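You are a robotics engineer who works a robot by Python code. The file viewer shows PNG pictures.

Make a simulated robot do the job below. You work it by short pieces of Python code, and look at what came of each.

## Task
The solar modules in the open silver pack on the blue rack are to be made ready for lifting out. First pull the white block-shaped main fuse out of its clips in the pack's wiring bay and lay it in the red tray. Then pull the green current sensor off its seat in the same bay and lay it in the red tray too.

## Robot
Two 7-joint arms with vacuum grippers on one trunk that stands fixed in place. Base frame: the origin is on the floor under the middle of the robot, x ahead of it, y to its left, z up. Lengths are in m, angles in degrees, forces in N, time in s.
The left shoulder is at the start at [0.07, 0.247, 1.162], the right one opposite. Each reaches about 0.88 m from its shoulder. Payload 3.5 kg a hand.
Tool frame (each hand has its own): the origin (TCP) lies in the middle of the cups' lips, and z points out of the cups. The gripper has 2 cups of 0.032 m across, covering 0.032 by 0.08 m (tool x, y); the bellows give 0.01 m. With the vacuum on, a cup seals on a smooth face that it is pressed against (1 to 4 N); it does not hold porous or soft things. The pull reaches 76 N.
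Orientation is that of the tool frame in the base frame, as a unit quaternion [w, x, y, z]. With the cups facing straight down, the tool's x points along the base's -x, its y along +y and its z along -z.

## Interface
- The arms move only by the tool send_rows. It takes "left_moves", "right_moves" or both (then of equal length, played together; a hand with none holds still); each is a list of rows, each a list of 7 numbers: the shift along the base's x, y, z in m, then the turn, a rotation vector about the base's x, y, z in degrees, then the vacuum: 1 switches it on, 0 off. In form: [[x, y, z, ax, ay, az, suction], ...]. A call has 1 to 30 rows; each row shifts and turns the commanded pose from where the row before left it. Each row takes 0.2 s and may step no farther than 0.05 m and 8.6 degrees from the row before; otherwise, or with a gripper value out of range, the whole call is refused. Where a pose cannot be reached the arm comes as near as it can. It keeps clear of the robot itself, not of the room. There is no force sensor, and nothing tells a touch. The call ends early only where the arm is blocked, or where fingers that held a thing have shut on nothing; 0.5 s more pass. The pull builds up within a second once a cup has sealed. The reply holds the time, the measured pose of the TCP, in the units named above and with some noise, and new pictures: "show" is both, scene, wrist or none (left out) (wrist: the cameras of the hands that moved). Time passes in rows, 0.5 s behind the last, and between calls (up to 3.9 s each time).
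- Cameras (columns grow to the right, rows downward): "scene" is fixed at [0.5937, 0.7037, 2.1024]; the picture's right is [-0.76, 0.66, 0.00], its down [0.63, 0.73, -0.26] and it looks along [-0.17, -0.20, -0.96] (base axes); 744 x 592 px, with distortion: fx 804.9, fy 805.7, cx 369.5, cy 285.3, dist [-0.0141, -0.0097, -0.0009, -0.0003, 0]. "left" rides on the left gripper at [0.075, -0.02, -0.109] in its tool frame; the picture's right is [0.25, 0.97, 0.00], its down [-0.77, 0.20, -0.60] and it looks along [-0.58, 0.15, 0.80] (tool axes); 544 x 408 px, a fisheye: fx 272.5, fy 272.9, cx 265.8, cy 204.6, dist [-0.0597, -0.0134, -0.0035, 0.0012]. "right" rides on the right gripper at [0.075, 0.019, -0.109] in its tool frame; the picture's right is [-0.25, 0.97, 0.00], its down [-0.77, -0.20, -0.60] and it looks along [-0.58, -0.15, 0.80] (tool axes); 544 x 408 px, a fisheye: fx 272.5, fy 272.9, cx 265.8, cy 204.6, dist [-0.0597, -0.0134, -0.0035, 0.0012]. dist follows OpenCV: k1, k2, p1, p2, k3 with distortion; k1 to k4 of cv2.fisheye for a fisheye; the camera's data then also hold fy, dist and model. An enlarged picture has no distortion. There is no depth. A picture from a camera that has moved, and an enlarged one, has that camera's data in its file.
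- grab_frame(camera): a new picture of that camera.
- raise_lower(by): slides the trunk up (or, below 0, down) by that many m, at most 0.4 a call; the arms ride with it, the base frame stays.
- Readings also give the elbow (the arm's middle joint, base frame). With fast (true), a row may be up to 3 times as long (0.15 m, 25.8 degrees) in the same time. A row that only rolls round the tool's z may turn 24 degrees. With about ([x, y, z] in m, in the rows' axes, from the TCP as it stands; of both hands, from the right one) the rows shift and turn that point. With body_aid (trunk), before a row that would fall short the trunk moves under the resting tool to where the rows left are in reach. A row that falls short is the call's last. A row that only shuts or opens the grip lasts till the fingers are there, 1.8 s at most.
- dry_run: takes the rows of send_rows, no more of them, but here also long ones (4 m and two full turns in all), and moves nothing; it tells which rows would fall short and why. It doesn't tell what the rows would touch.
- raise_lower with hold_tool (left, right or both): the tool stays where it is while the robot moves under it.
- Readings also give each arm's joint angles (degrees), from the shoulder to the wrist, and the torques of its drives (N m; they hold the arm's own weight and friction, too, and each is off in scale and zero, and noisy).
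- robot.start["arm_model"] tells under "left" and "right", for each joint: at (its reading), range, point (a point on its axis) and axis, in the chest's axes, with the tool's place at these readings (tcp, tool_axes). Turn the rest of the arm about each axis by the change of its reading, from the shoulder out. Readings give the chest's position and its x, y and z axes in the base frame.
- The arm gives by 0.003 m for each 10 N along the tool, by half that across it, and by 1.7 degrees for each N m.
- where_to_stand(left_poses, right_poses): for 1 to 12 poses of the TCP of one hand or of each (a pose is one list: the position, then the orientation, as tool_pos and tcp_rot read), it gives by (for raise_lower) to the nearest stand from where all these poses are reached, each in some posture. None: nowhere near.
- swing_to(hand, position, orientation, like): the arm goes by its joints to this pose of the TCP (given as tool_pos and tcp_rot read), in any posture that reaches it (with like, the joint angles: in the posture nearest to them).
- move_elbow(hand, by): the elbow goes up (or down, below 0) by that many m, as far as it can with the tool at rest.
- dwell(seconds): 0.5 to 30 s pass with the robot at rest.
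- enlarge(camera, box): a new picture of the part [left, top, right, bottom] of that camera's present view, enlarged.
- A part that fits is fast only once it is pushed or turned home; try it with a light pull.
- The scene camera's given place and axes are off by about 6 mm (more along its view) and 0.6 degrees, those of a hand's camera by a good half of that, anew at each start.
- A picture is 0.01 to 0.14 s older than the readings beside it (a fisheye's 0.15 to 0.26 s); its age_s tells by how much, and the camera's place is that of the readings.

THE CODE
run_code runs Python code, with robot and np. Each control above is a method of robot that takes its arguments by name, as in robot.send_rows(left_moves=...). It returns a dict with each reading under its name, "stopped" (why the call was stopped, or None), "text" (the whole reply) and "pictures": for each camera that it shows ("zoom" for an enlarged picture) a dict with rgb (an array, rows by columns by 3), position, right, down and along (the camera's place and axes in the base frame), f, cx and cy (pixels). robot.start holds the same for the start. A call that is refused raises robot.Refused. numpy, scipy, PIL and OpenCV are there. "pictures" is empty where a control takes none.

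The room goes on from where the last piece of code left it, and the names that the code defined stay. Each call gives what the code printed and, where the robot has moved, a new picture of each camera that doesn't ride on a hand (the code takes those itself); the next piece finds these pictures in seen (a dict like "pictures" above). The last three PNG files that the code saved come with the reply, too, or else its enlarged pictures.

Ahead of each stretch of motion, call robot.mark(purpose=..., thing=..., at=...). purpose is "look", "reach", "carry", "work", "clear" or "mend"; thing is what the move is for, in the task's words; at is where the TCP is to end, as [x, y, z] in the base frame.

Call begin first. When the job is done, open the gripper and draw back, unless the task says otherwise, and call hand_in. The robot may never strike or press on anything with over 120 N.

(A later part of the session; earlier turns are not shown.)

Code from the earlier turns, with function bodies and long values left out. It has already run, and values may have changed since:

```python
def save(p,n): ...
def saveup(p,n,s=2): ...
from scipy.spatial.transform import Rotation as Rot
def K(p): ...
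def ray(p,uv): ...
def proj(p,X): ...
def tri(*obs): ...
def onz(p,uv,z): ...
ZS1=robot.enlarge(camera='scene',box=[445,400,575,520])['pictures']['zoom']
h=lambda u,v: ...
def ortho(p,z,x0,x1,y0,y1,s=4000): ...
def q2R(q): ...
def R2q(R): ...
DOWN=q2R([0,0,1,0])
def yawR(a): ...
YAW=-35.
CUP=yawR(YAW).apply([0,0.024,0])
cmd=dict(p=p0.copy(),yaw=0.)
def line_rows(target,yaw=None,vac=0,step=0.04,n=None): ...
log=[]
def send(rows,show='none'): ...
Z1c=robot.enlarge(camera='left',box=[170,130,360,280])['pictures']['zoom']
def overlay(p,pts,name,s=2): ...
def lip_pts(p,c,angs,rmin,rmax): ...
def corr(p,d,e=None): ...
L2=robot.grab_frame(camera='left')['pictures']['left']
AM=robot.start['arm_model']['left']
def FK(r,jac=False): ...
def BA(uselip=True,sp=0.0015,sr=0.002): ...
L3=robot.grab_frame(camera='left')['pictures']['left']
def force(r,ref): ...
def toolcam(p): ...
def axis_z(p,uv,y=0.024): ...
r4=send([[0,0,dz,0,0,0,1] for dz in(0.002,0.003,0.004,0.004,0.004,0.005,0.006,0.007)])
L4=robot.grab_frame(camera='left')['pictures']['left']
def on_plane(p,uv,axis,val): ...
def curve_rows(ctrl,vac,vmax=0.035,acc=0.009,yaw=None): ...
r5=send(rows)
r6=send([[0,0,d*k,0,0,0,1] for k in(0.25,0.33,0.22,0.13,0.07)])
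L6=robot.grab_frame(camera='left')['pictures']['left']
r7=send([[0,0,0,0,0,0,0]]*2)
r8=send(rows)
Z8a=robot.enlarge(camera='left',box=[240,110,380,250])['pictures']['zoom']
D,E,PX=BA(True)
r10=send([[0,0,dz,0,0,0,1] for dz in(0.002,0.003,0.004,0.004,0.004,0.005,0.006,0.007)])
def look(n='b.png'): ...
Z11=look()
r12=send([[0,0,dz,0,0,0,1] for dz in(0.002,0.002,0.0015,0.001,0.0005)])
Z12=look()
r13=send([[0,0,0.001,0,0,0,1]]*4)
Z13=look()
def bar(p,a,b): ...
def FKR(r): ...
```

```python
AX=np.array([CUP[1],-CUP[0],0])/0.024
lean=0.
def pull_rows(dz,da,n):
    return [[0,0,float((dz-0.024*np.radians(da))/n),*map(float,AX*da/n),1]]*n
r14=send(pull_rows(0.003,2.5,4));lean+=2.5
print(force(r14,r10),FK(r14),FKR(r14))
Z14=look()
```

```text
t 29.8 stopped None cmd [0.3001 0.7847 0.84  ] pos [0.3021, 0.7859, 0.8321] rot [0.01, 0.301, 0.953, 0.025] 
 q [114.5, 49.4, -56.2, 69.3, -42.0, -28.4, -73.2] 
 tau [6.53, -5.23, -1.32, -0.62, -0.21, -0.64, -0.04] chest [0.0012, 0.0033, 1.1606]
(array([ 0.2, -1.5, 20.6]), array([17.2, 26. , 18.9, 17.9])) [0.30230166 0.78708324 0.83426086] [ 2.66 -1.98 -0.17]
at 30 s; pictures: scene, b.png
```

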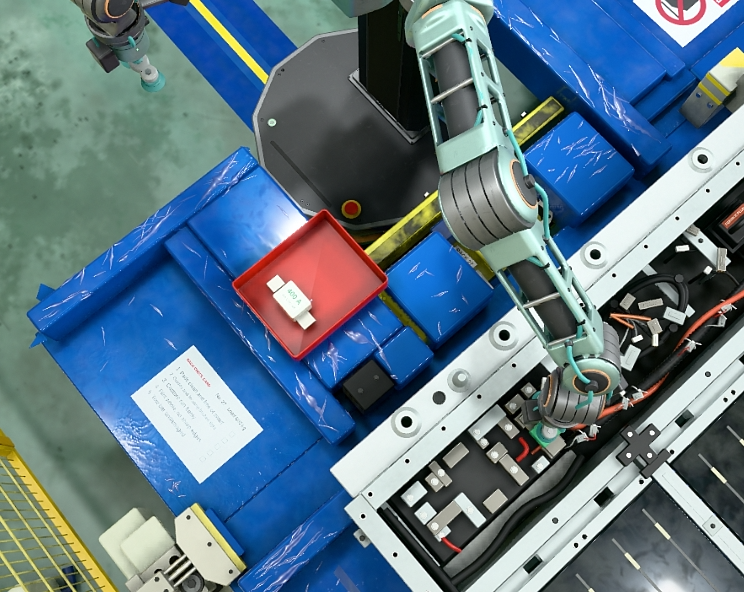

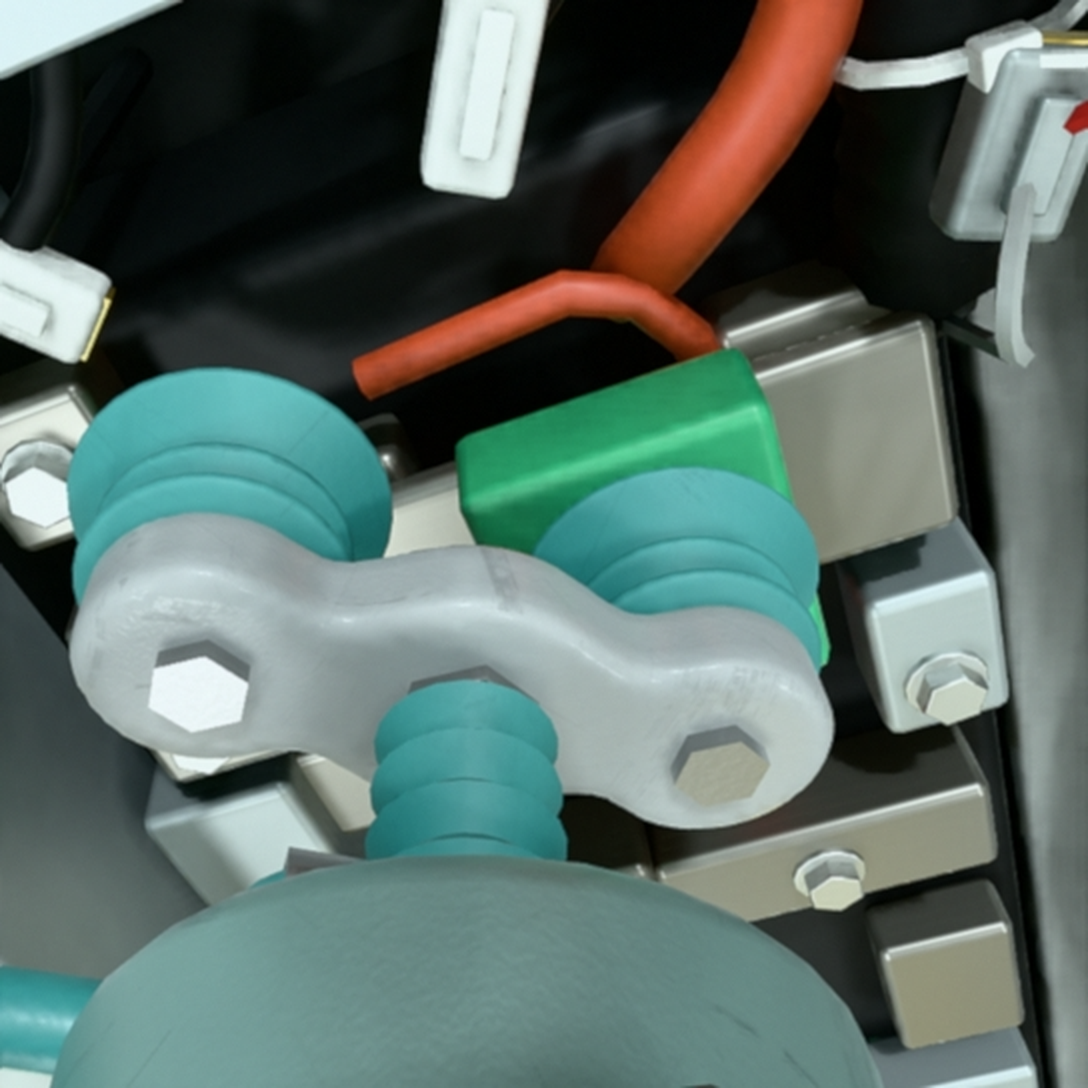

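```python
print(14,bar(Z14,(197,694),(719,769)))
r15=send(pull_rows(0.003,1.5,4));lean+=1.5
print(force(r15,r10),FK(r15),FKR(r15))
Z15=look()
```

```text
14 (array([ 0.    , -0.0235, -0.029 ]), array([ 0.    ,  0.0241, -0.0258]), 'tilt(+y end down)', np.float64(3.85), 'mid', array([ 0.    ,  0.0003, -0.0274]))
t 30.8 stopped None cmd [0.3001 0.7847 0.8423] pos [0.3018, 0.7851, 0.8335] rot [0.015, 0.302, 0.953, 0.038] 
 q [114.9, 48.7, -56.9, 70.9, -41.7, -26.0, -73.8] 
 tau [6.57, -5.66, -1.51, -0.71, -0.05, -0.77, 0.05] chest [0.0012, 0.0032, 1.1606]
(array([ 0.4, -1.3, 19.2]), array([17. , 23.7, 17. , 17.5])) [0.30304183 0.78751846 0.83558616] [ 3.93 -2.96 -0.16]
at 31 s; pictures: scene, b.png
```

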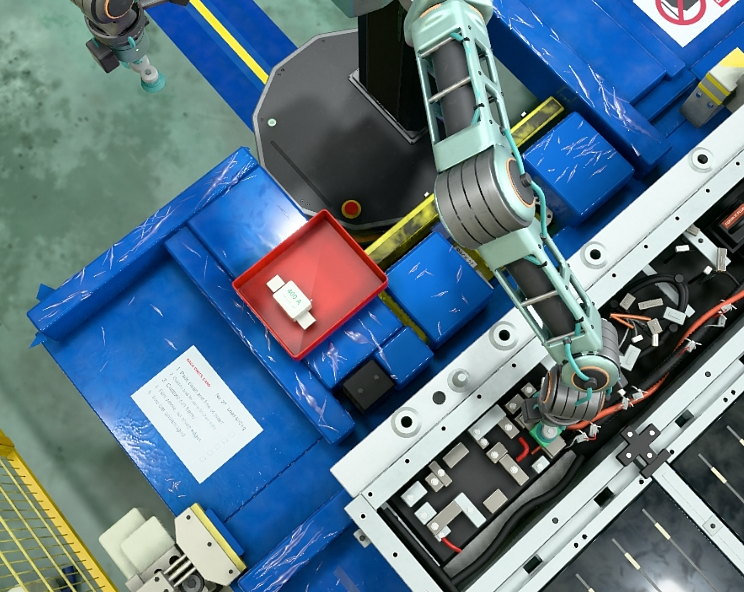

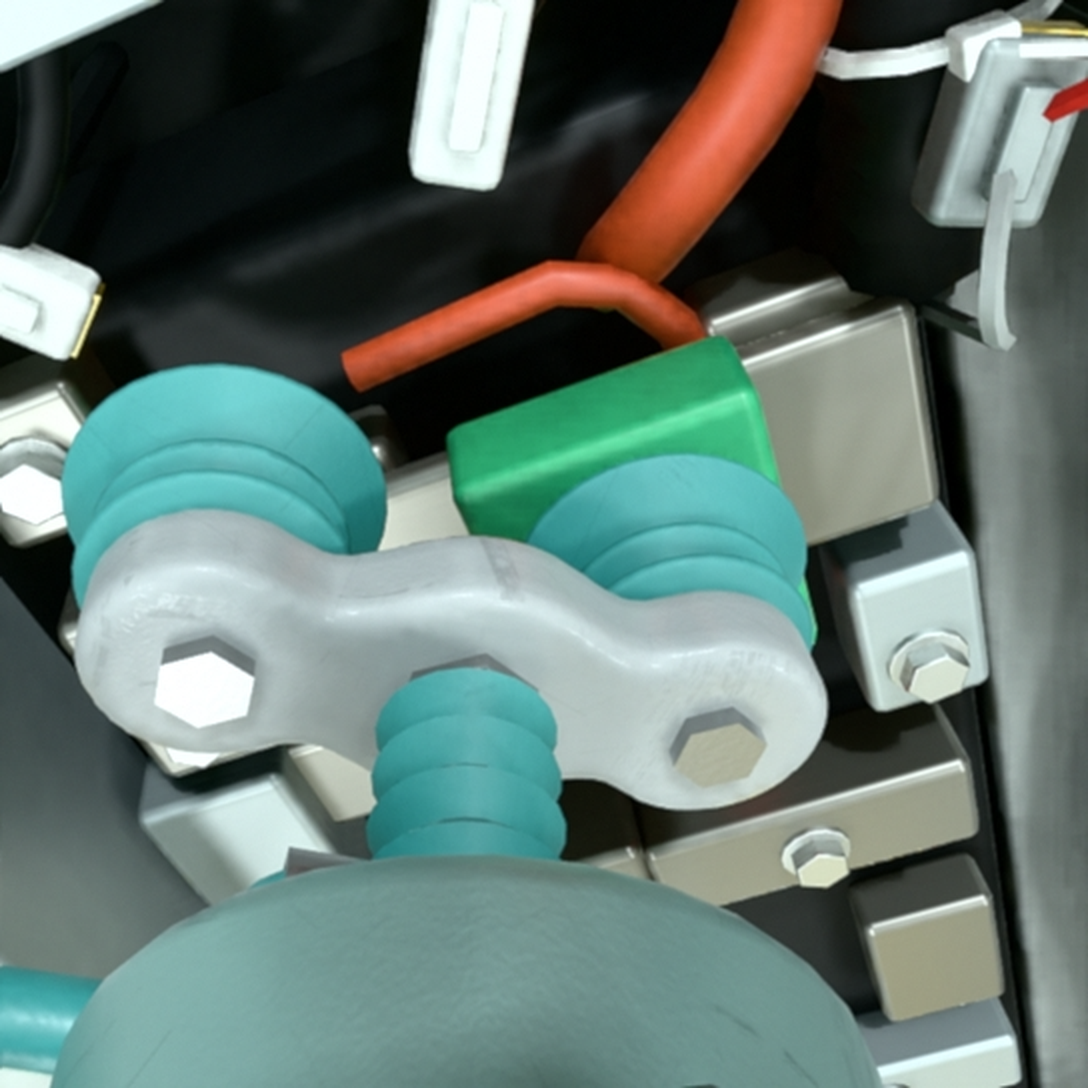

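```python
print(15,bar(Z15,(203,689),(716,751)))
r16=send(pull_rows(0.001,3,4));lean+=3
print(force(r16,r10),FK(r16),FKR(r16))
Z16=look()
```

```text
15 (array([ 0.    , -0.0231, -0.0283]), array([ 0.    ,  0.0242, -0.0235]), 'tilt(+y end down)', np.float64(5.79), 'mid', array([ 0.    ,  0.0006, -0.0259]))
t 31.8 stopped None cmd [0.3001 0.7847 0.8421] pos [0.3022, 0.7856, 0.8333] rot [0.023, 0.3, 0.951, 0.064] 
 q [115.2, 47.6, -57.8, 73.9, -41.0, -21.3, -75.0] 
 tau [6.26, -5.5, -0.4, 0.53, -0.65, -1.28, -0.02] chest [0.0012, 0.0034, 1.1607]
(array([ 0.6,  1.8, 20.4]), array([18.3, 24.1, 22.8, 23.4])) [0.30247656 0.78823612 0.83533764] [ 6.31 -4.65 -0.1 ]
at 32 s; pictures: scene, b.png
```

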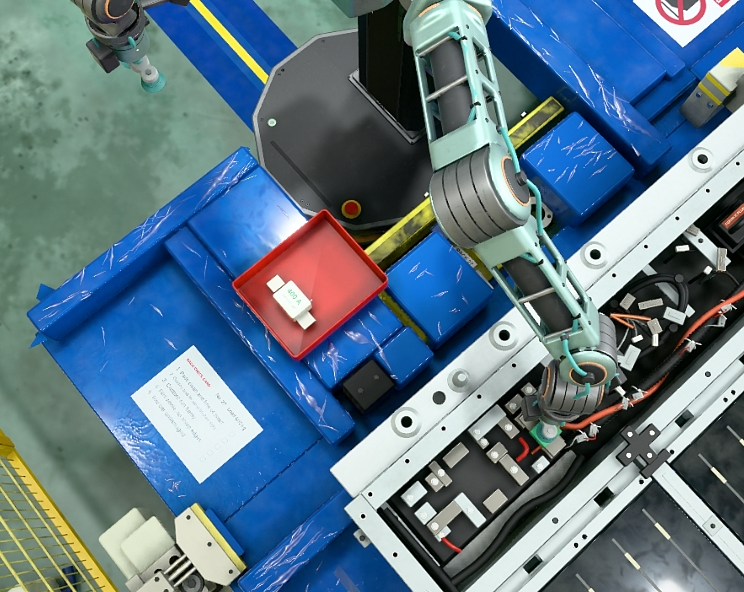

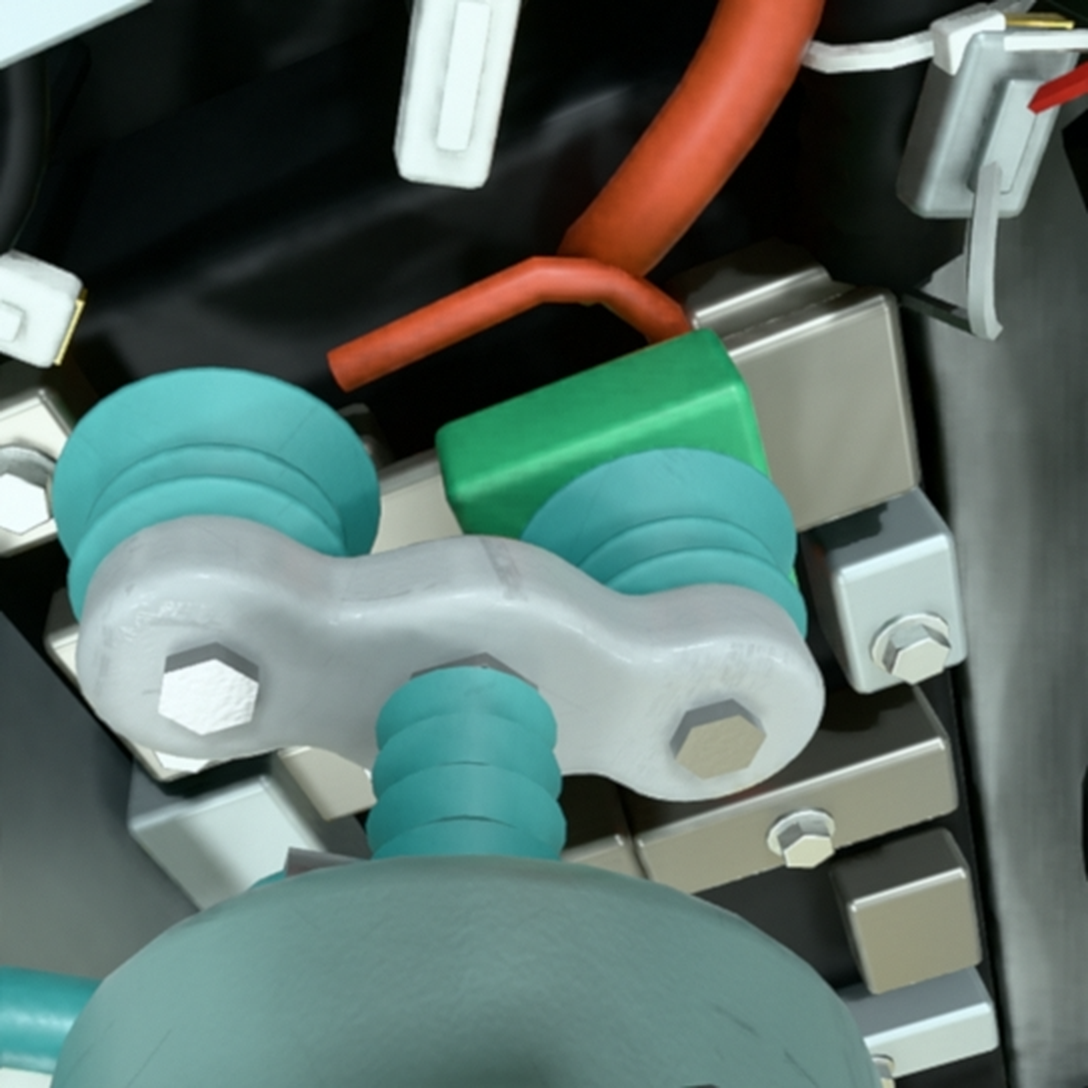

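```python
print(16,bar(Z16,(207,697),(716,744)))
r17=send(pull_rows(0.0025,1.5,4));lean+=1.5
print(force(r17,r10),FK(r17),FKR(r17))
Z17=look()
```

```text
16 (array([ 0.    , -0.0226, -0.0291]), array([ 0.    ,  0.0244, -0.0225]), 'tilt(+y end down)', np.float64(7.99), 'mid', array([ 0.    ,  0.0009, -0.0258]))
t 32.7 stopped None cmd [0.3001 0.7847 0.8439] pos [0.3026, 0.7875, 0.8345] rot [0.023, 0.301, 0.95, 0.075] 
 q [115.3, 46.8, -58.3, 75.4, -40.5, -19.1, -75.5] 
 tau [6.41, -5.31, -2.39, 0.07, -0.38, -1.3, -0.05] chest [0.0006, 0.0039, 1.1615]
(array([ 3.2,  1.1, 15.6]), array([17.6, 24.8,  9.9, 21.3])) [0.30200061 0.78920253 0.8372539 ] [ 7.7  -5.18 -0.14]
at 33 s; pictures: scene, b.png
```

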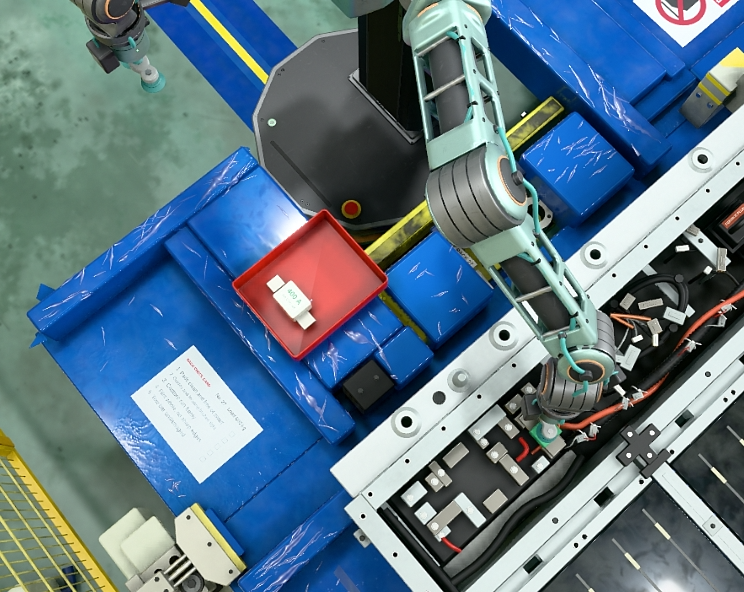

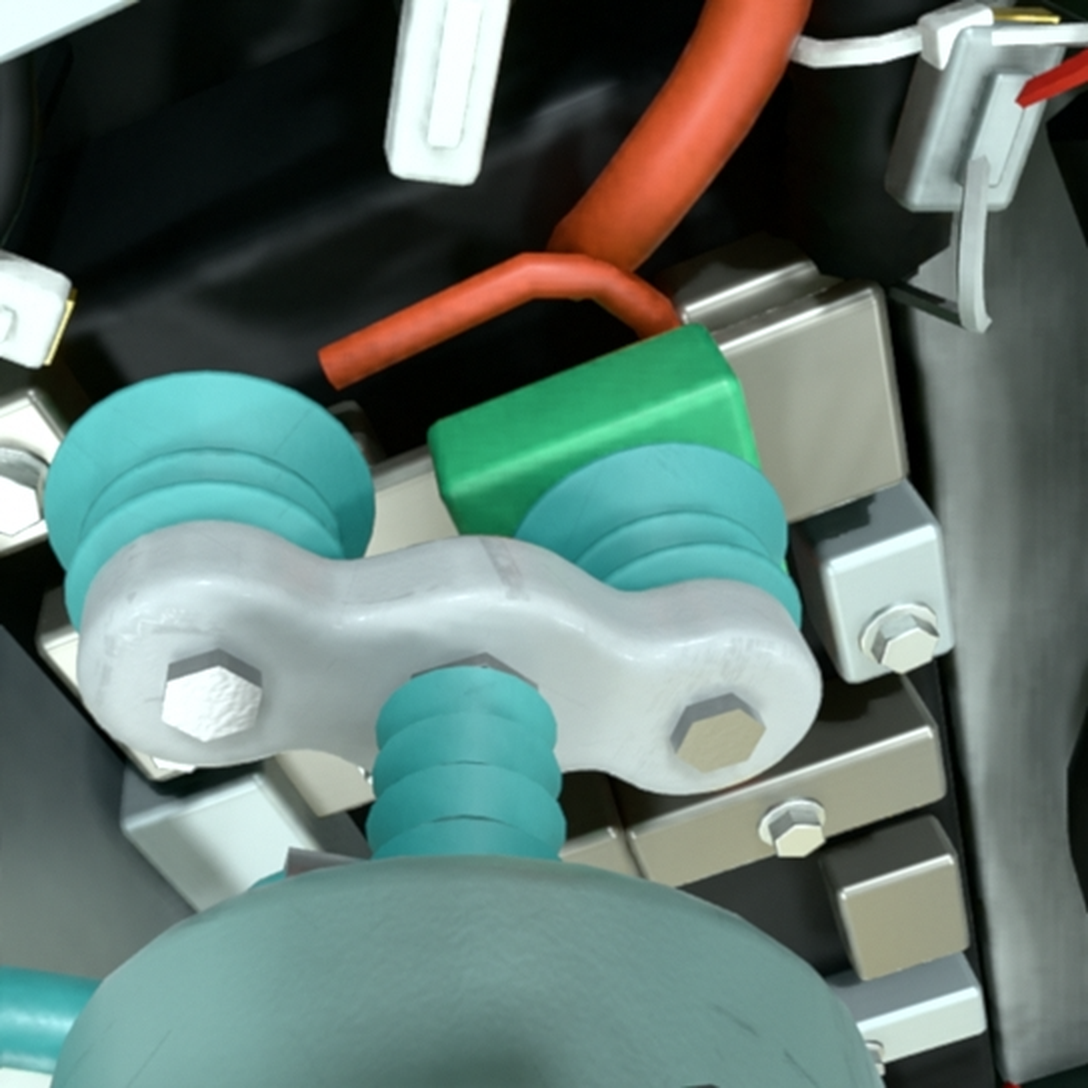

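```python
print(17,bar(Z17,(210,703),(716,738)))
r18=send(pull_rows(0.002,3,4));lean+=3
print(force(r18,r10),FK(r18),FKR(r18))
Z18=look()
```

```text
17 (array([ 0.    , -0.0222, -0.0298]), array([ 0.    ,  0.0245, -0.0217]), 'tilt(+y end down)', np.float64(9.84), 'mid', array([ 0.    ,  0.0012, -0.0258]))
t 33.7 stopped None cmd [0.3001 0.7847 0.8447] pos [0.3029, 0.788, 0.8343] rot [0.033, 0.3, 0.948, 0.099] 
 q [115.8, 45.8, -58.9, 78.4, -39.9, -14.4, -76.7] 
 tau [7.75, -5.7, -2.12, 0.59, -0.65, -1.45, 0.0] chest [0.0008, 0.005, 1.1605]
(array([ 3.8,  4.4, 11.9]), array([12.1, 22.8, 11.1, 23.7])) [0.30318455 0.78948387 0.83697341] [10.01 -7.17 -0.13]
at 34 s; pictures: scene, b.png
```

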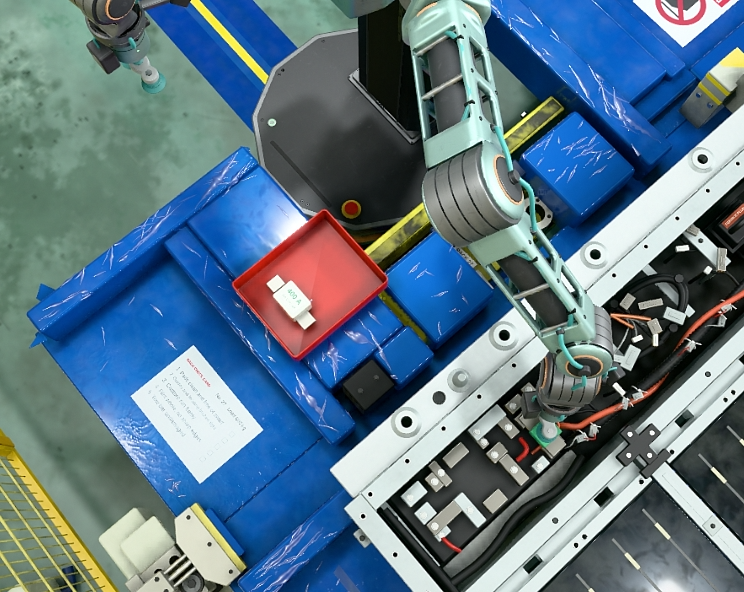

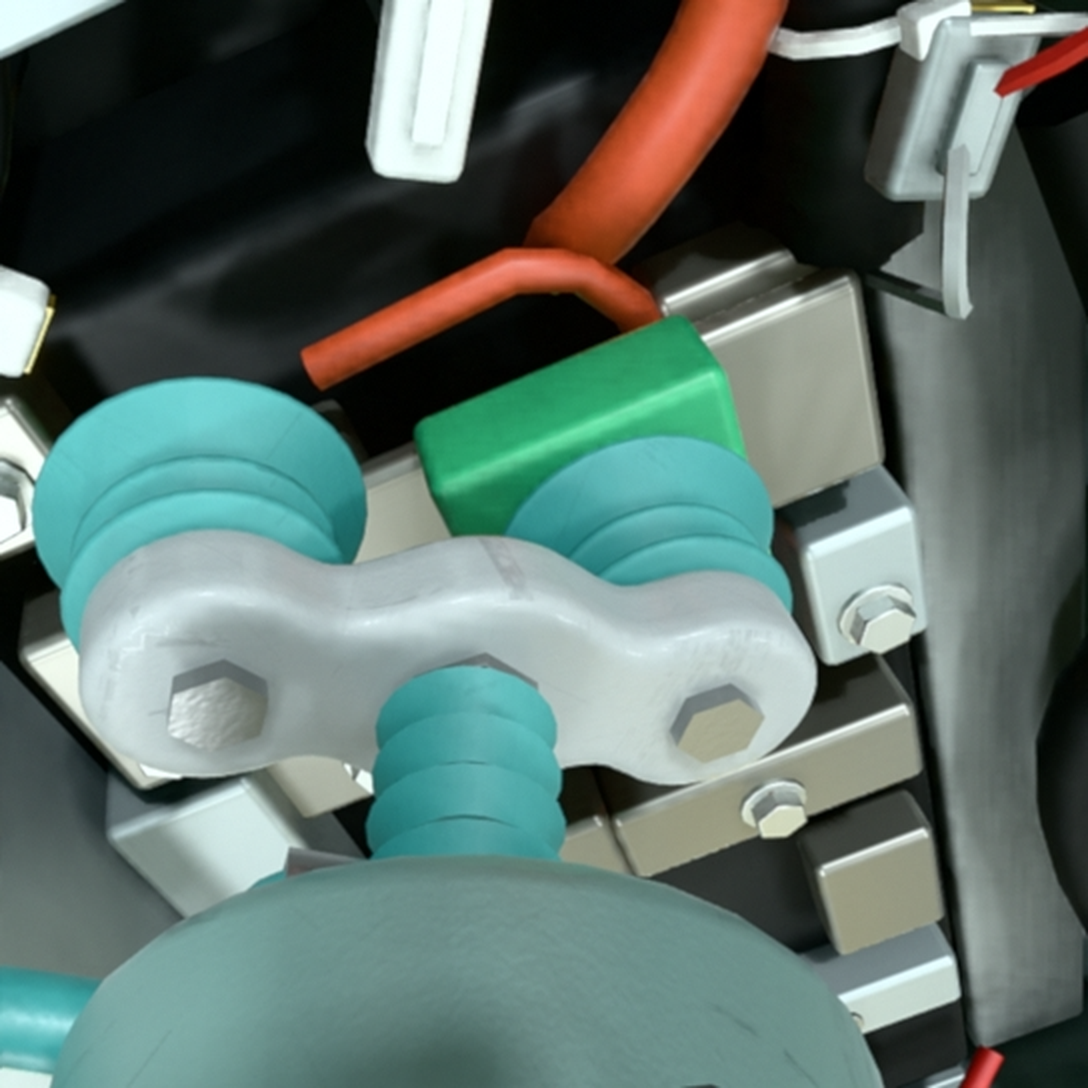

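```python
print(18,bar(Z18,(216,714),(714,729)))
def pull_rows2(dz,da,n,lat):
    u=CUP/0.024*lat/n
    return [[float(u[0]),float(u[1]),float(dz/n),*map(float,AX*da/n),1]]*n
r19=send(pull_rows2(0.0012,2.5,4,0.0007));lean+=2.5
print(force(r19,r10),FK(r19),FKR(r19))
Z19=look()
```

```text
18 (array([ 0.    , -0.0215, -0.0309]), array([ 0.    ,  0.0245, -0.0205]), 'tilt(+y end down)', np.float64(12.74), 'mid', array([ 0.    ,  0.0015, -0.0257]))
t 34.8 stopped None cmd [0.3005 0.7852 0.8459] pos [0.3043, 0.7873, 0.8333] rot [0.038, 0.299, 0.947, 0.115] 
 q [115.9, 45.4, -59.1, 80.0, -39.5, -11.5, -77.4] 
 tau [7.69, -6.34, -3.02, -0.78, -0.19, -1.08, -0.11] chest [0.0009, 0.0049, 1.1605]
(array([ 3.2,  1.2, 10.9]), array([12.4, 20.1,  5.8, 17.2])) [0.30298618 0.7896758  0.83648943] [11.5  -8.32 -0.09]
at 35 s; pictures: scene, b.png
```

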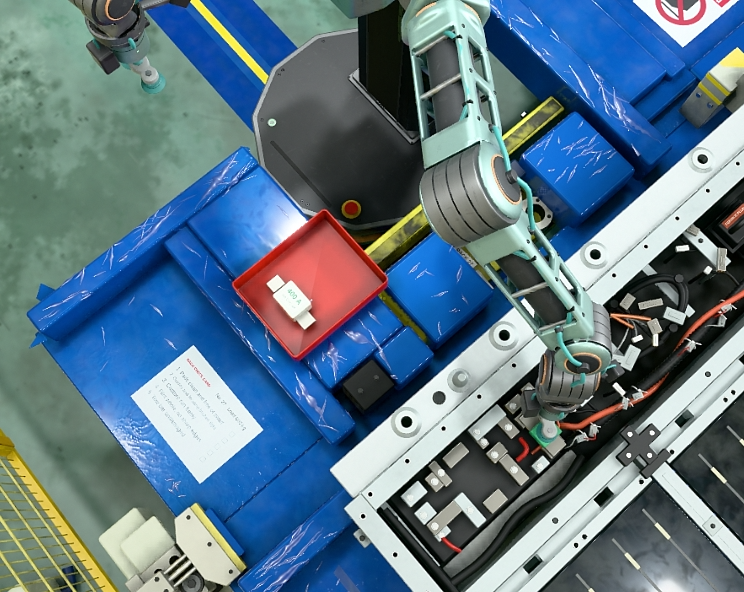

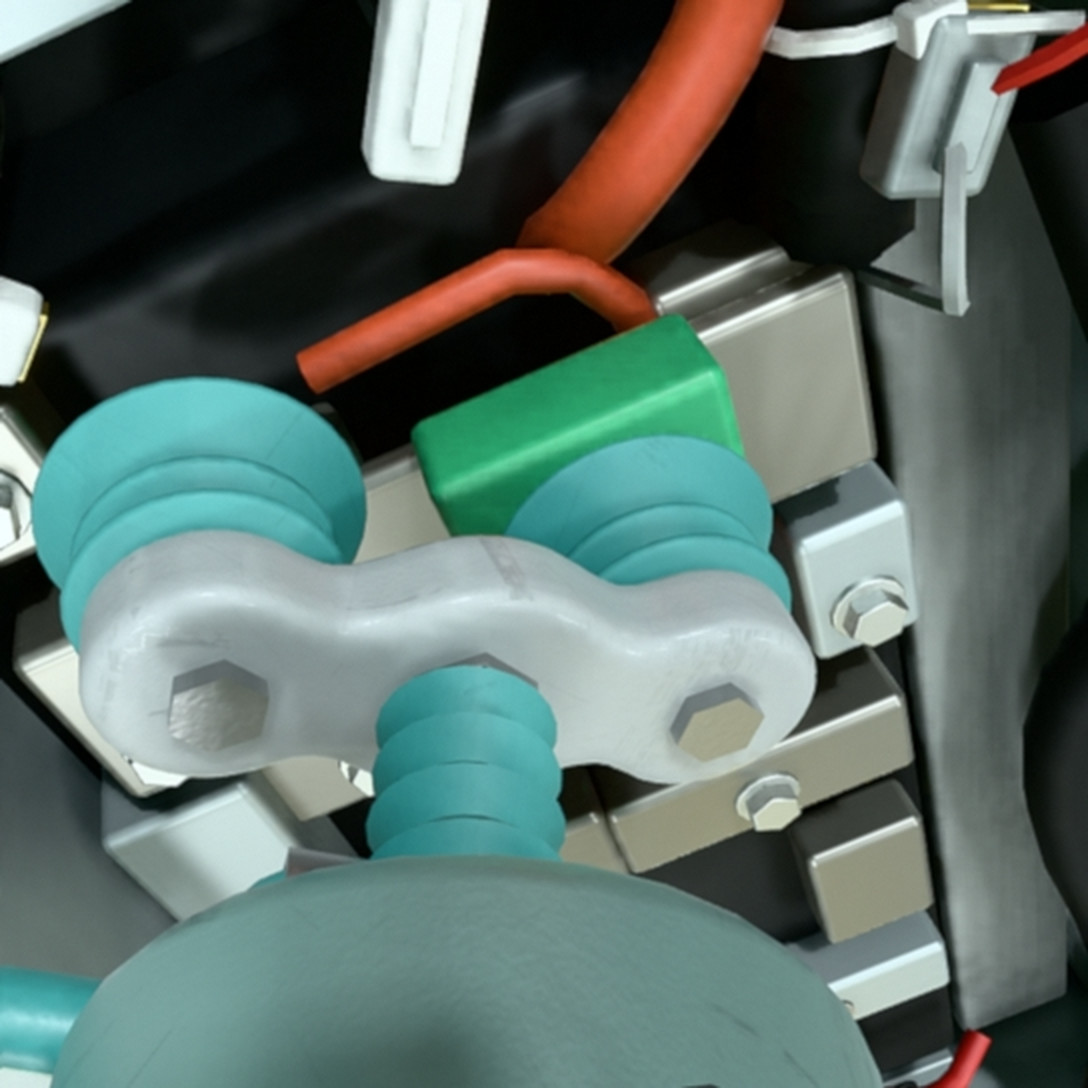

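```python
r20=send(pull_rows2(0.002,-1.2,4,0.0));lean-=1.2
print(force(r20,r10),FK(r20),FKR(r20))
Z20=look()
```

```text
t 36.1 stopped None cmd [0.3005 0.7852 0.8479] pos [0.3035, 0.7872, 0.8457] rot [0.034, 0.3, 0.947, 0.112] 
 q [117.0, 44.7, -60.5, 79.9, -40.1, -13.1, -77.2] 
 tau [2.15, 0.42, 1.88, 3.36, -0.55, -2.27, -0.03] chest [0.0011, 0.0016, 1.1611]
(array([ 1.1, -2.4, 38.3]), array([34.8, 45.9, 32.8, 36.4])) [0.30409243 0.78730126 0.84773728] [11.24 -7.71 -0.37]
at 36 s; pictures: scene, b.png
```

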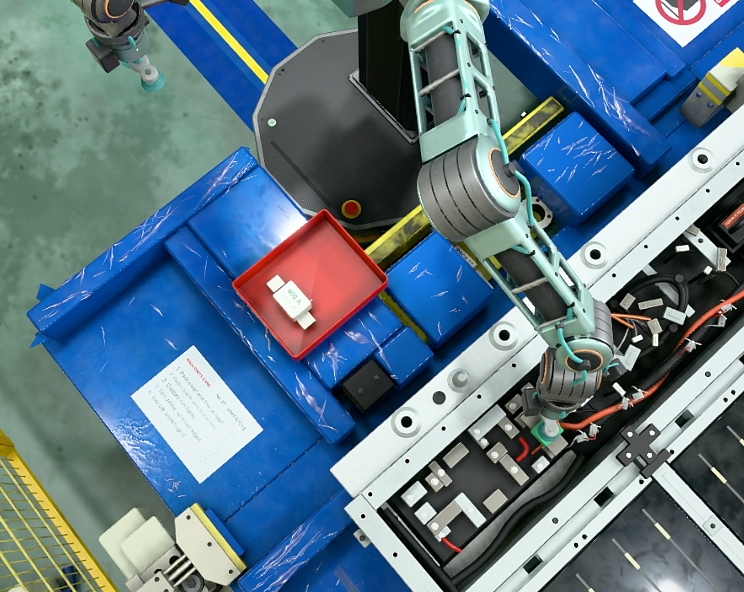

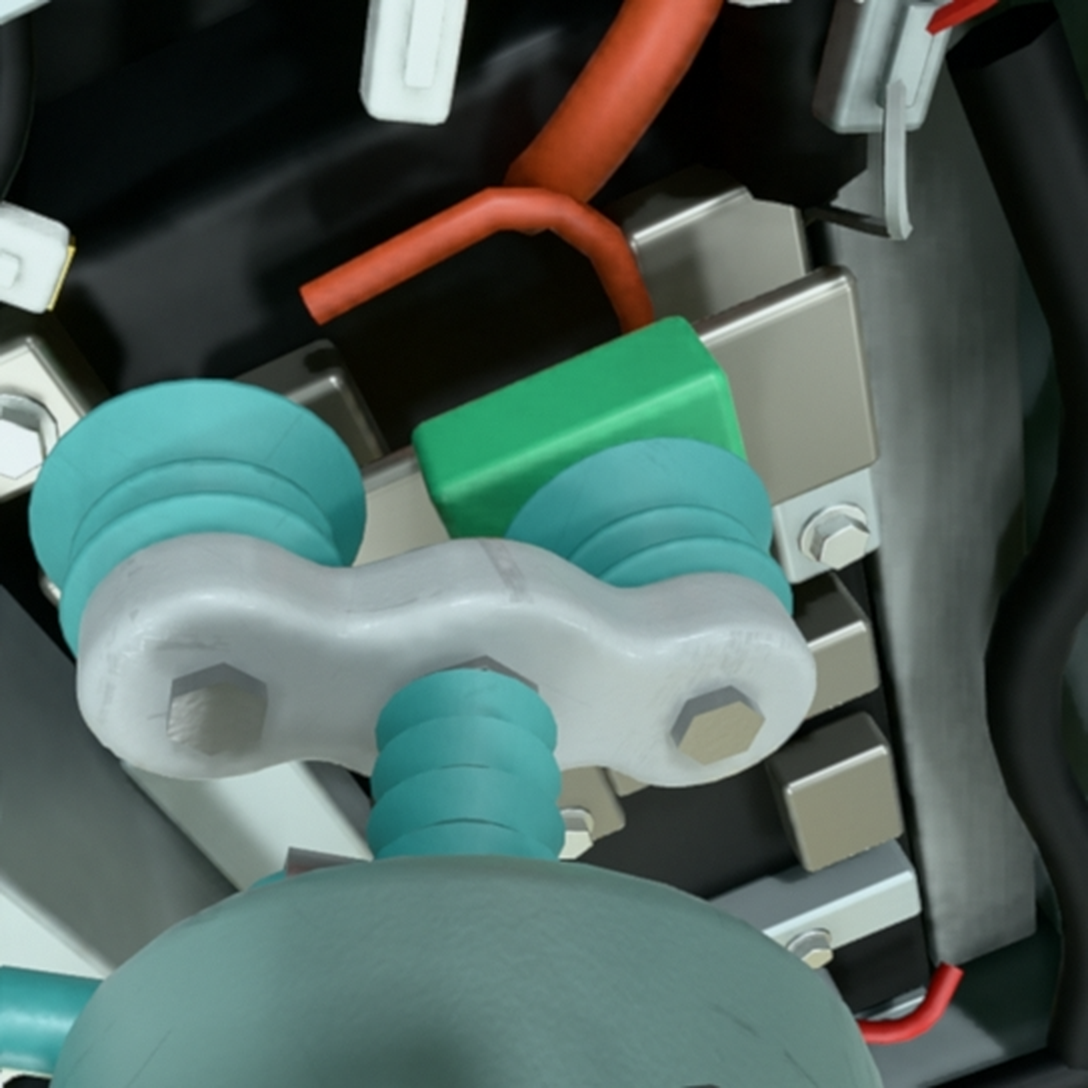

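```python
for r in (r4,r5,r6,r7,r8,r20): print(r['left_elbow'],r['right_tool_pos'],r['right_joint torques'])
PS=np.array([0.395,0.368,0.703])-CUP
x,y,z=cmd['p']
rows,W=curve_rows([[x,y,0.935],[x+0.035,0.61,0.935],[PS[0]-0.01,0.47,0.92],[PS[0],PS[1],0.84],[PS[0],PS[1],0.728]],1)
print(len(rows),W.round(3));d=robot.dry_run(left_moves=rows);print(d)
q=corr(Z8a,D[1],E[5])
print('block bottom',[on_plane(q,h(*uv),0,0.2963) for uv in[(240,361),(420,303),(595,241)]])
print('bar',tri((corr(ZS1,D[0]),(647,218)),(q,h(884,208))),[on_plane(q,h(*uv),0,0.3025) for uv in[(180,420),(700,249)]])
```

```text
[0.2927, 0.5229, 1.2142] [0.4527, 0.0677, 1.1165] [17.05, 7.86, 4.49, -9.93, 0.01, -0.04, -0.08]
[0.4201, 0.192, 1.2196] [0.4527, 0.0674, 1.1166] [16.94, 8.23, 4.45, -9.65, -0.02, 0.02, -0.06]
[0.4244, 0.1932, 1.1975] [0.4528, 0.0665, 1.1189] [16.87, 7.69, 4.33, -10.04, -0.01, -0.09, -0.1]
[0.4237, 0.1987, 1.1982] [0.4533, 0.0666, 1.1197] [16.79, 8.21, 4.41, -9.63, -0.01, -0.01, -0.06]
[0.2677, 0.5343, 1.2441] [0.4536, 0.067, 1.1195] [17.06, 7.88, 4.34, -9.81, 0.02, -0.04, -0.08]
[0.2861, 0.5165, 1.2543] [0.4553, 0.0694, 1.1171] [17.57, 8.36, 4.13, -9.89, 0.11, -0.07, -0.1]
21 [[0.301 0.785 0.848]
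 [0.301 0.785 0.857]
 [0.301 0.783 0.874]
 [0.303 0.774 0.899]
 [0.307 0.751 0.923]
 [0.314 0.719 0.933]
 [0.32  0.686 0.935]
 [0.327 0.652 0.934]
 [0.335 0.619 0.933]
 [0.342 0.586 0.931]
 [0.35  0.552 0.929]
 [0.358 0.519 0.925]
 [0.365 0.487 0.917]
 [0.371 0.455 0.905]
 [0.375 0.425 0.89 ]
 [0.377 0.397 0.871]
 [0.379 0.375 0.845]
 [0.38  0.36  0.814]
 [0.381 0.352 0.781]
 [0.381 0.349 0.754]
 [0.381 0.348 0.737]
 [0.381 0.348 0.728]]
{'stopped': None, 'text': 'every row is in reach', 'every row is in reach': '', 'pictures': {}}
block bottom [array([0.2963, 0.7883, 0.8173]), array([0.2963, 0.8034, 0.8178]), array([0.2963, 0.8176, 0.8174])]
bar (array([0.3026, 0.8395, 0.815 ]), [0.0001, 0.0001]) [array([0.3025, 0.7806, 0.8111]), array([0.3025, 0.8258, 0.8117])]
at 36 s; pictures: scene
```

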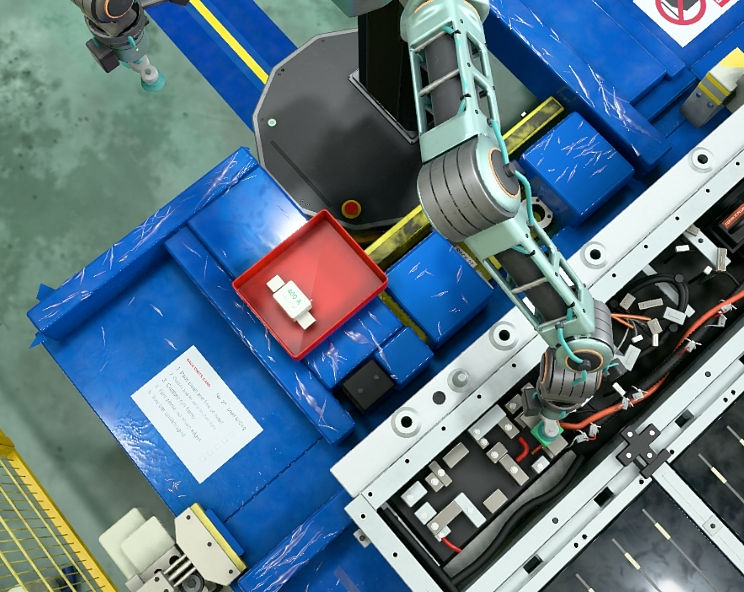

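```python
SH=np.array([0.0698,0.2465,1.1612]);l1,l2=0.3587,0.3175
def frame(Wp):
    a=Wp-SH;L=np.linalg.norm(a);a/=L;u=np.array([0,0,1.])-a*a[2];u/=np.linalg.norm(u);return a,u,np.cross(a,u),L
def swivel(r):
    Wp=np.array(r['left_tool_pos'])-q2R(r['left_tcp_rot']).apply([0,0,0.19]);a,u,v,L=frame(Wp);e=np.array(r['left_elbow'])-SH
    return np.degrees(np.arctan2(e@v,e@u))
print([round(swivel(r),1) for r in [robot.start]+log])
def elbow(Wp,s):
    a,u,v,L=frame(Wp);d=(l1**2-l2**2+L**2)/(2*L);rr=np.sqrt(l1**2-d**2);s=np.radians(s);return SH+a*d+rr*(u*np.cos(s)+v*np.sin(s))
RA=np.vstack([np.linspace([0.3075,-0.177,1.421],[0.395,0.0575,1.358],30),np.linspace([0.395,0.0575,1.358],[0.453,0.067,1.308],10),np.linspace([0.453,0.067,1.308],[0.453,0.067,1.12],20),[[0.377,0.086,1.228]]])
def clr(e): d=np.linalg.norm(RA-e,axis=1);return d[:-1].min().round(3),d[-1].round(3)
print('before',clr(np.array(r5['left_elbow'])))
zz=q2R(r20['left_tcp_rot']).apply([0,0,0.19])
for s in(swivel(r5),swivel(r20)):
    for w in W[10:]: e=elbow(w-zz,s);print(round(s),w.round(3),e.round(3),clr(e))
```

```text
[np.float64(29.8), np.float64(12.3), np.float64(12.0), np.float64(13.8), np.float64(13.4), np.float64(29.9), np.float64(29.6), np.float64(28.7), np.float64(24.2), np.float64(24.4), np.float64(22.8), np.float64(24.3), np.float64(23.3), np.float64(24.9), np.float64(25.0), np.float64(26.9), np.float64(27.5), np.float64(27.9), np.float64(29.6), np.float64(28.6), np.float64(29.9)]
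before (np.float64(0.129), np.float64(0.115))
30 [0.35  0.552 0.929] [0.345 0.334 1.373] (np.float64(0.282), np.float64(0.29))
30 [0.358 0.519 0.925] [0.352 0.309 1.374] (np.float64(0.255), np.float64(0.268))
30 [0.365 0.487 0.917] [0.358 0.284 1.371] (np.float64(0.23), np.float64(0.245))
30 [0.371 0.455 0.905] [0.365 0.26  1.364] (np.float64(0.204), np.float64(0.221))
30 [0.375 0.425 0.89 ] [0.373 0.236 1.352] (np.float64(0.18), np.float64(0.195))
30 [0.377 0.397 0.871] [0.382 0.214 1.336] (np.float64(0.157), np.float64(0.167))
30 [0.379 0.375 0.845] [0.392 0.197 1.311] (np.float64(0.14), np.float64(0.139))
30 [0.38  0.36  0.814] [0.403 0.187 1.281] (np.float64(0.13), np.float64(0.117))
30 [0.381 0.352 0.781] [0.412 0.183 1.248] (np.float64(0.123), np.float64(0.105))
30 [0.381 0.349 0.754] [0.417 0.183 1.222] (np.float64(0.121), np.float64(0.105))
30 [0.381 0.348 0.737] [0.42  0.184 1.205] (np.float64(0.122), np.float64(0.11))
30 [0.381 0.348 0.728] [0.421 0.186 1.197] (np.float64(0.123), np.float64(0.113))
30 [0.35  0.552 0.929] [0.345 0.334 1.373] (np.float64(0.282), np.float64(0.29))
30 [0.358 0.519 0.925] [0.352 0.309 1.374] (np.float64(0.255), np.float64(0.267))
30 [0.365 0.487 0.917] [0.358 0.284 1.371] (np.float64(0.229), np.float64(0.245))
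30 [0.371 0.455 0.905] [0.366 0.26  1.364] (np.float64(0.204), np.float64(0.221))
30 [0.375 0.425 0.89 ] [0.373 0.236 1.352] (np.float64(0.18), np.float64(0.195))
30 [0.377 0.397 0.871] [0.382 0.214 1.335] (np.float64(0.157), np.float64(0.167))
30 [0.379 0.375 0.845] [0.392 0.197 1.311] (np.float64(0.14), np.float64(0.139))
30 [0.38  0.36  0.814] [0.403 0.187 1.281] (np.float64(0.13), np.float64(0.117))
30 [0.381 0.352 0.781] [0.412 0.183 1.248] (np.float64(0.123), np.float64(0.105))
30 [0.381 0.349 0.754] [0.417 0.183 1.222] (np.float64(0.121), np.float64(0.105))
30 [0.381 0.348 0.737] [0.42  0.184 1.205] (np.float64(0.122), np.float64(0.11))
30 [0.381 0.348 0.728] [0.421 0.185 1.197] (np.float64(0.123), np.float64(0.113))
at 36 s; pictures: none, as the robot has not moved
```

```python
Y2=-65.;CUP2=yawR(Y2).apply([0,0.024,0])
PS=np.array([0.393,0.365,0.703])-CUP2
x,y,z=cmd['p']
rows,W=curve_rows([[x,y,0.935],[x+0.035,0.61,0.935],[PS[0]-0.01,0.47,0.92],[PS[0],PS[1],0.84],[PS[0],PS[1],0.726]],1)
n=len(rows);w=np.zeros(n);w[3:n-3]=np.sin(np.linspace(0,np.pi,n-4))[1:-1];w/=w.sum()
for r,k in zip(rows,w): r[5]=float(k*(Y2-cmd['yaw']))
d=robot.dry_run(left_moves=rows)['text'];print(d);assert 'every row' in d
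robot.mark(purpose='carry',thing='green current sensor',at=PS.round(4).tolist())
r21=send(rows);print(r21['left_elbow'])
L21=robot.grab_frame(camera='left')['pictures']['left'];saveup(L21,'a.png')
R21=robot.enlarge(camera='right',box=[345,0,435,90])['pictures']['zoom'];saveup(R21,'c.png')
Z21=look()
```

```text
every row is in reach
t 41.1 stopped None cmd [0.3712 0.3549 0.726 ] pos [0.3719, 0.3531, 0.7253] rot [0.061, 0.533, 0.839, 0.093] 
 q [100.1, -9.3, -29.7, 124.7, -29.1, 31.9, -72.2] 
 tau [5.18, -0.06, 2.5, 0.54, -0.65, -2.12, 0.05] chest [0.0001, -0.0007, 1.1621]
[0.4232, 0.2026, 1.1941]
at 41 s; pictures: scene, a.png, c.png, b.png
```

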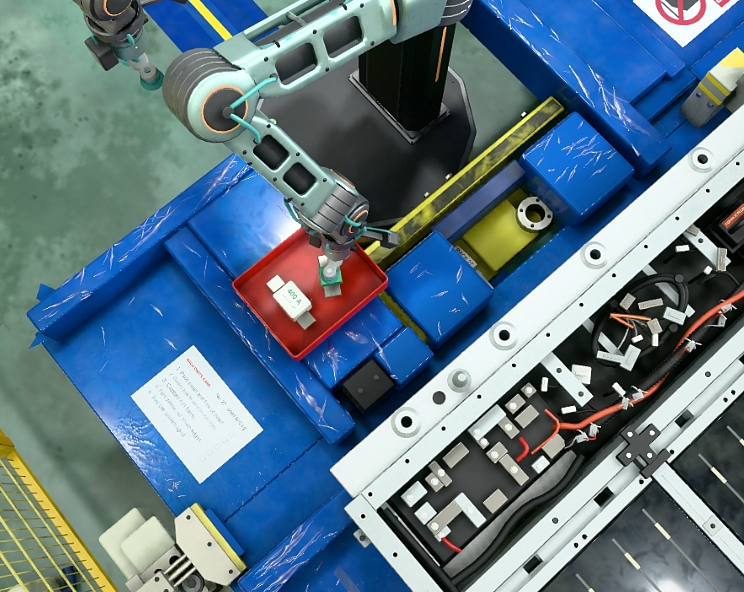

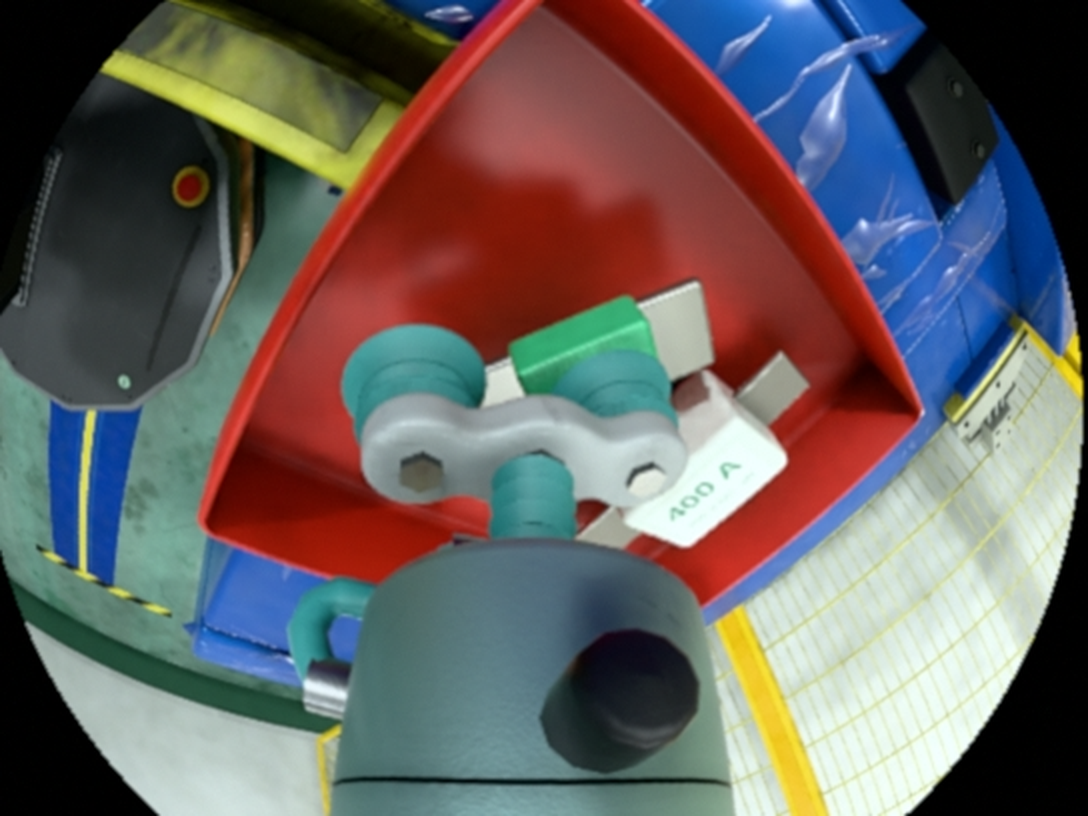

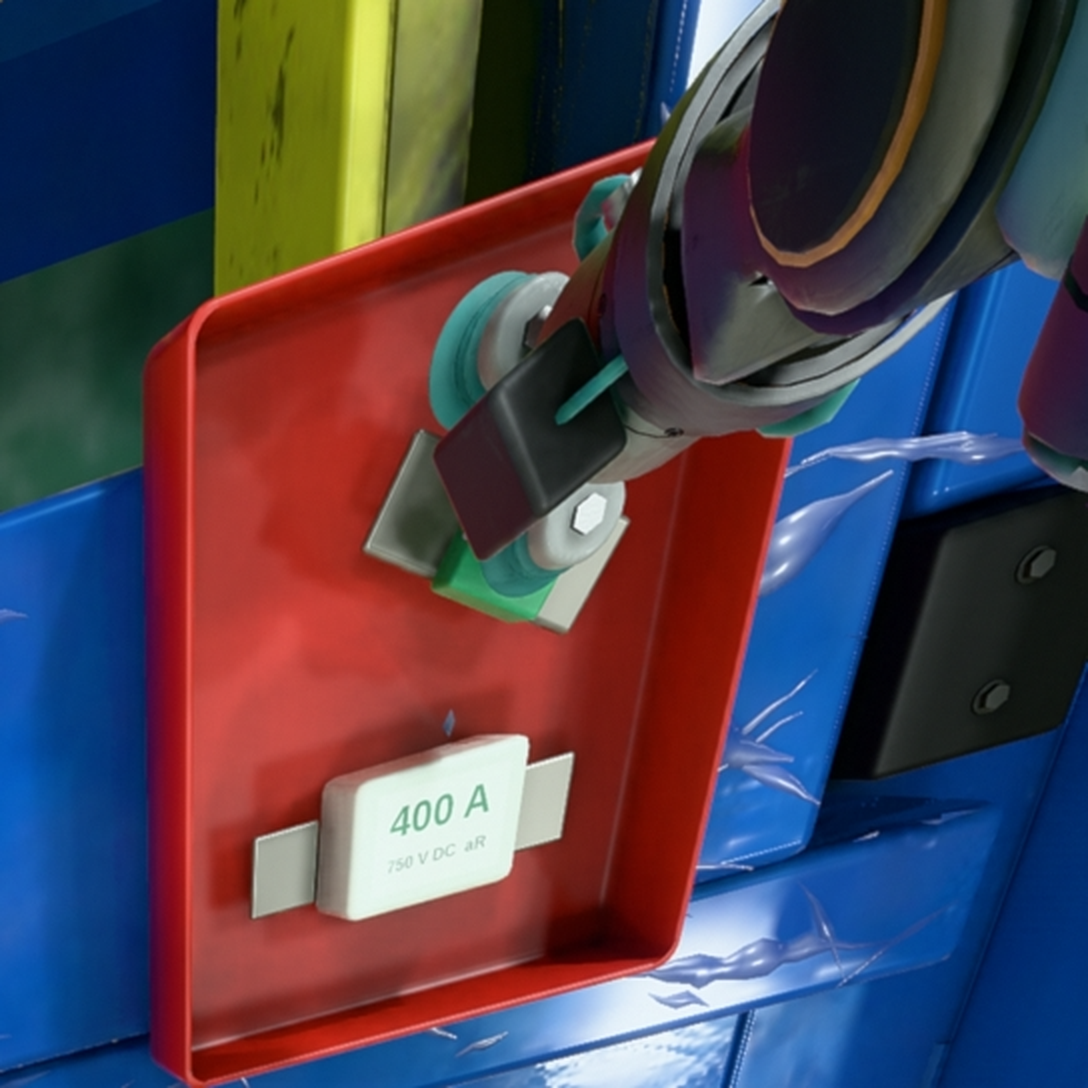

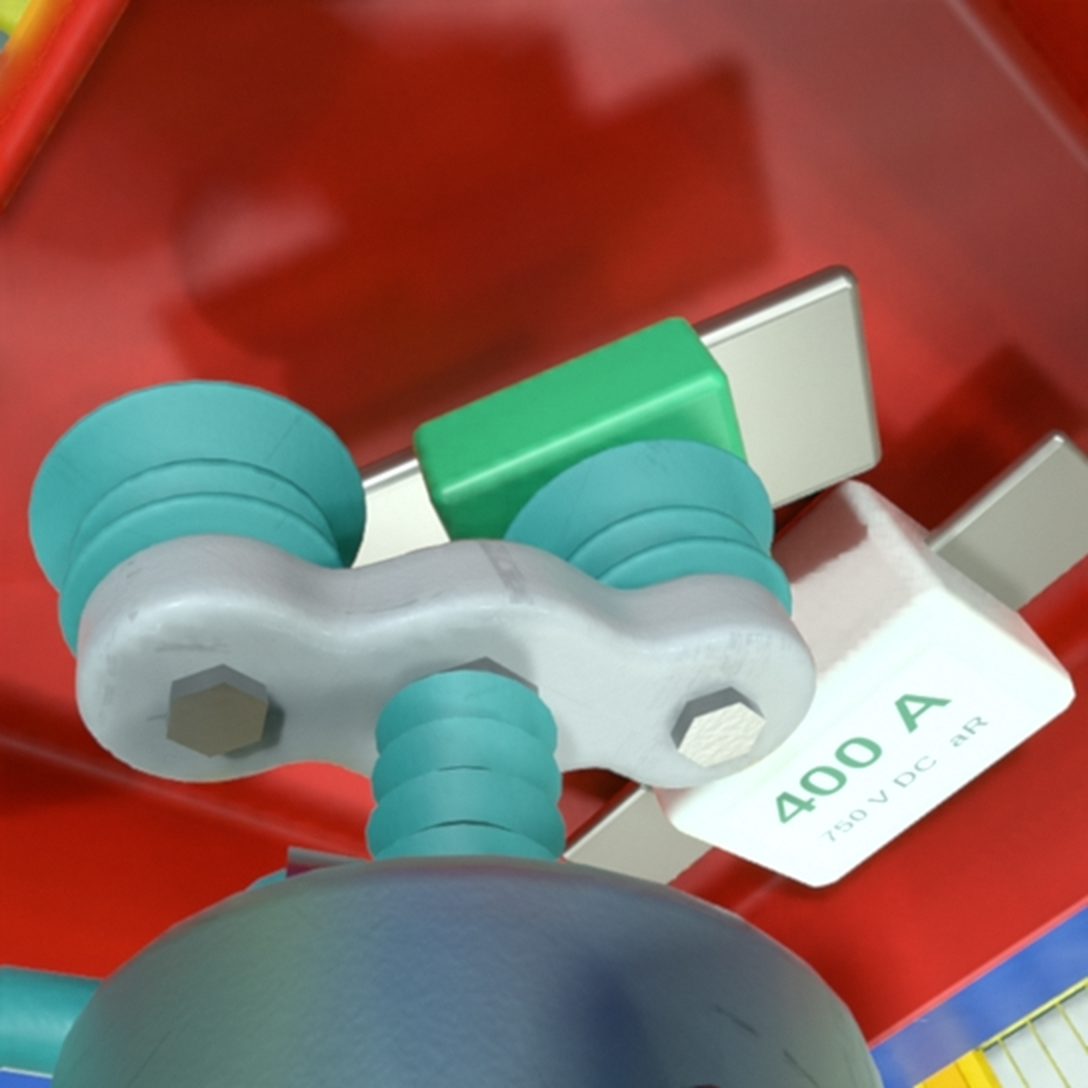

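```python
tgt=np.r_[cmd['p'][:2],0.700]
robot.mark(purpose='carry',thing='green current sensor',at=tgt.round(4).tolist())
d=tgt[2]-cmd['p'][2]
r22=send([[0,0,d*k,0,0,0,1] for k in(0.25,0.33,0.22,0.13,0.07)])
print(force(r22,r21),FK(r22),FK(r21))
Z22=look()
R22=robot.enlarge(camera='right',box=[345,0,435,90])['pictures']['zoom'];saveup(R22,'c.png')
```

```text
t 43.0 stopped None cmd [0.3712 0.3549 0.7   ] pos [0.3718, 0.3529, 0.7] rot [0.061, 0.533, 0.839, 0.093] 
 q [96.0, -8.7, -28.5, 120.9, -27.1, 32.9, -69.9] 
 tau [5.19, 0.53, 2.02, 0.09, -0.77, -2.1, -0.06] chest [-0.0004, -0.0, 1.1636]
(array([-0.8, -1.3,  1.3]), array([-0. , 44.6, -2.8,  9.2])) [0.37118981 0.35383974 0.70085942] [0.37187889 0.35249753 0.72676856]
at 43 s; pictures: scene, b.png, c.png
```

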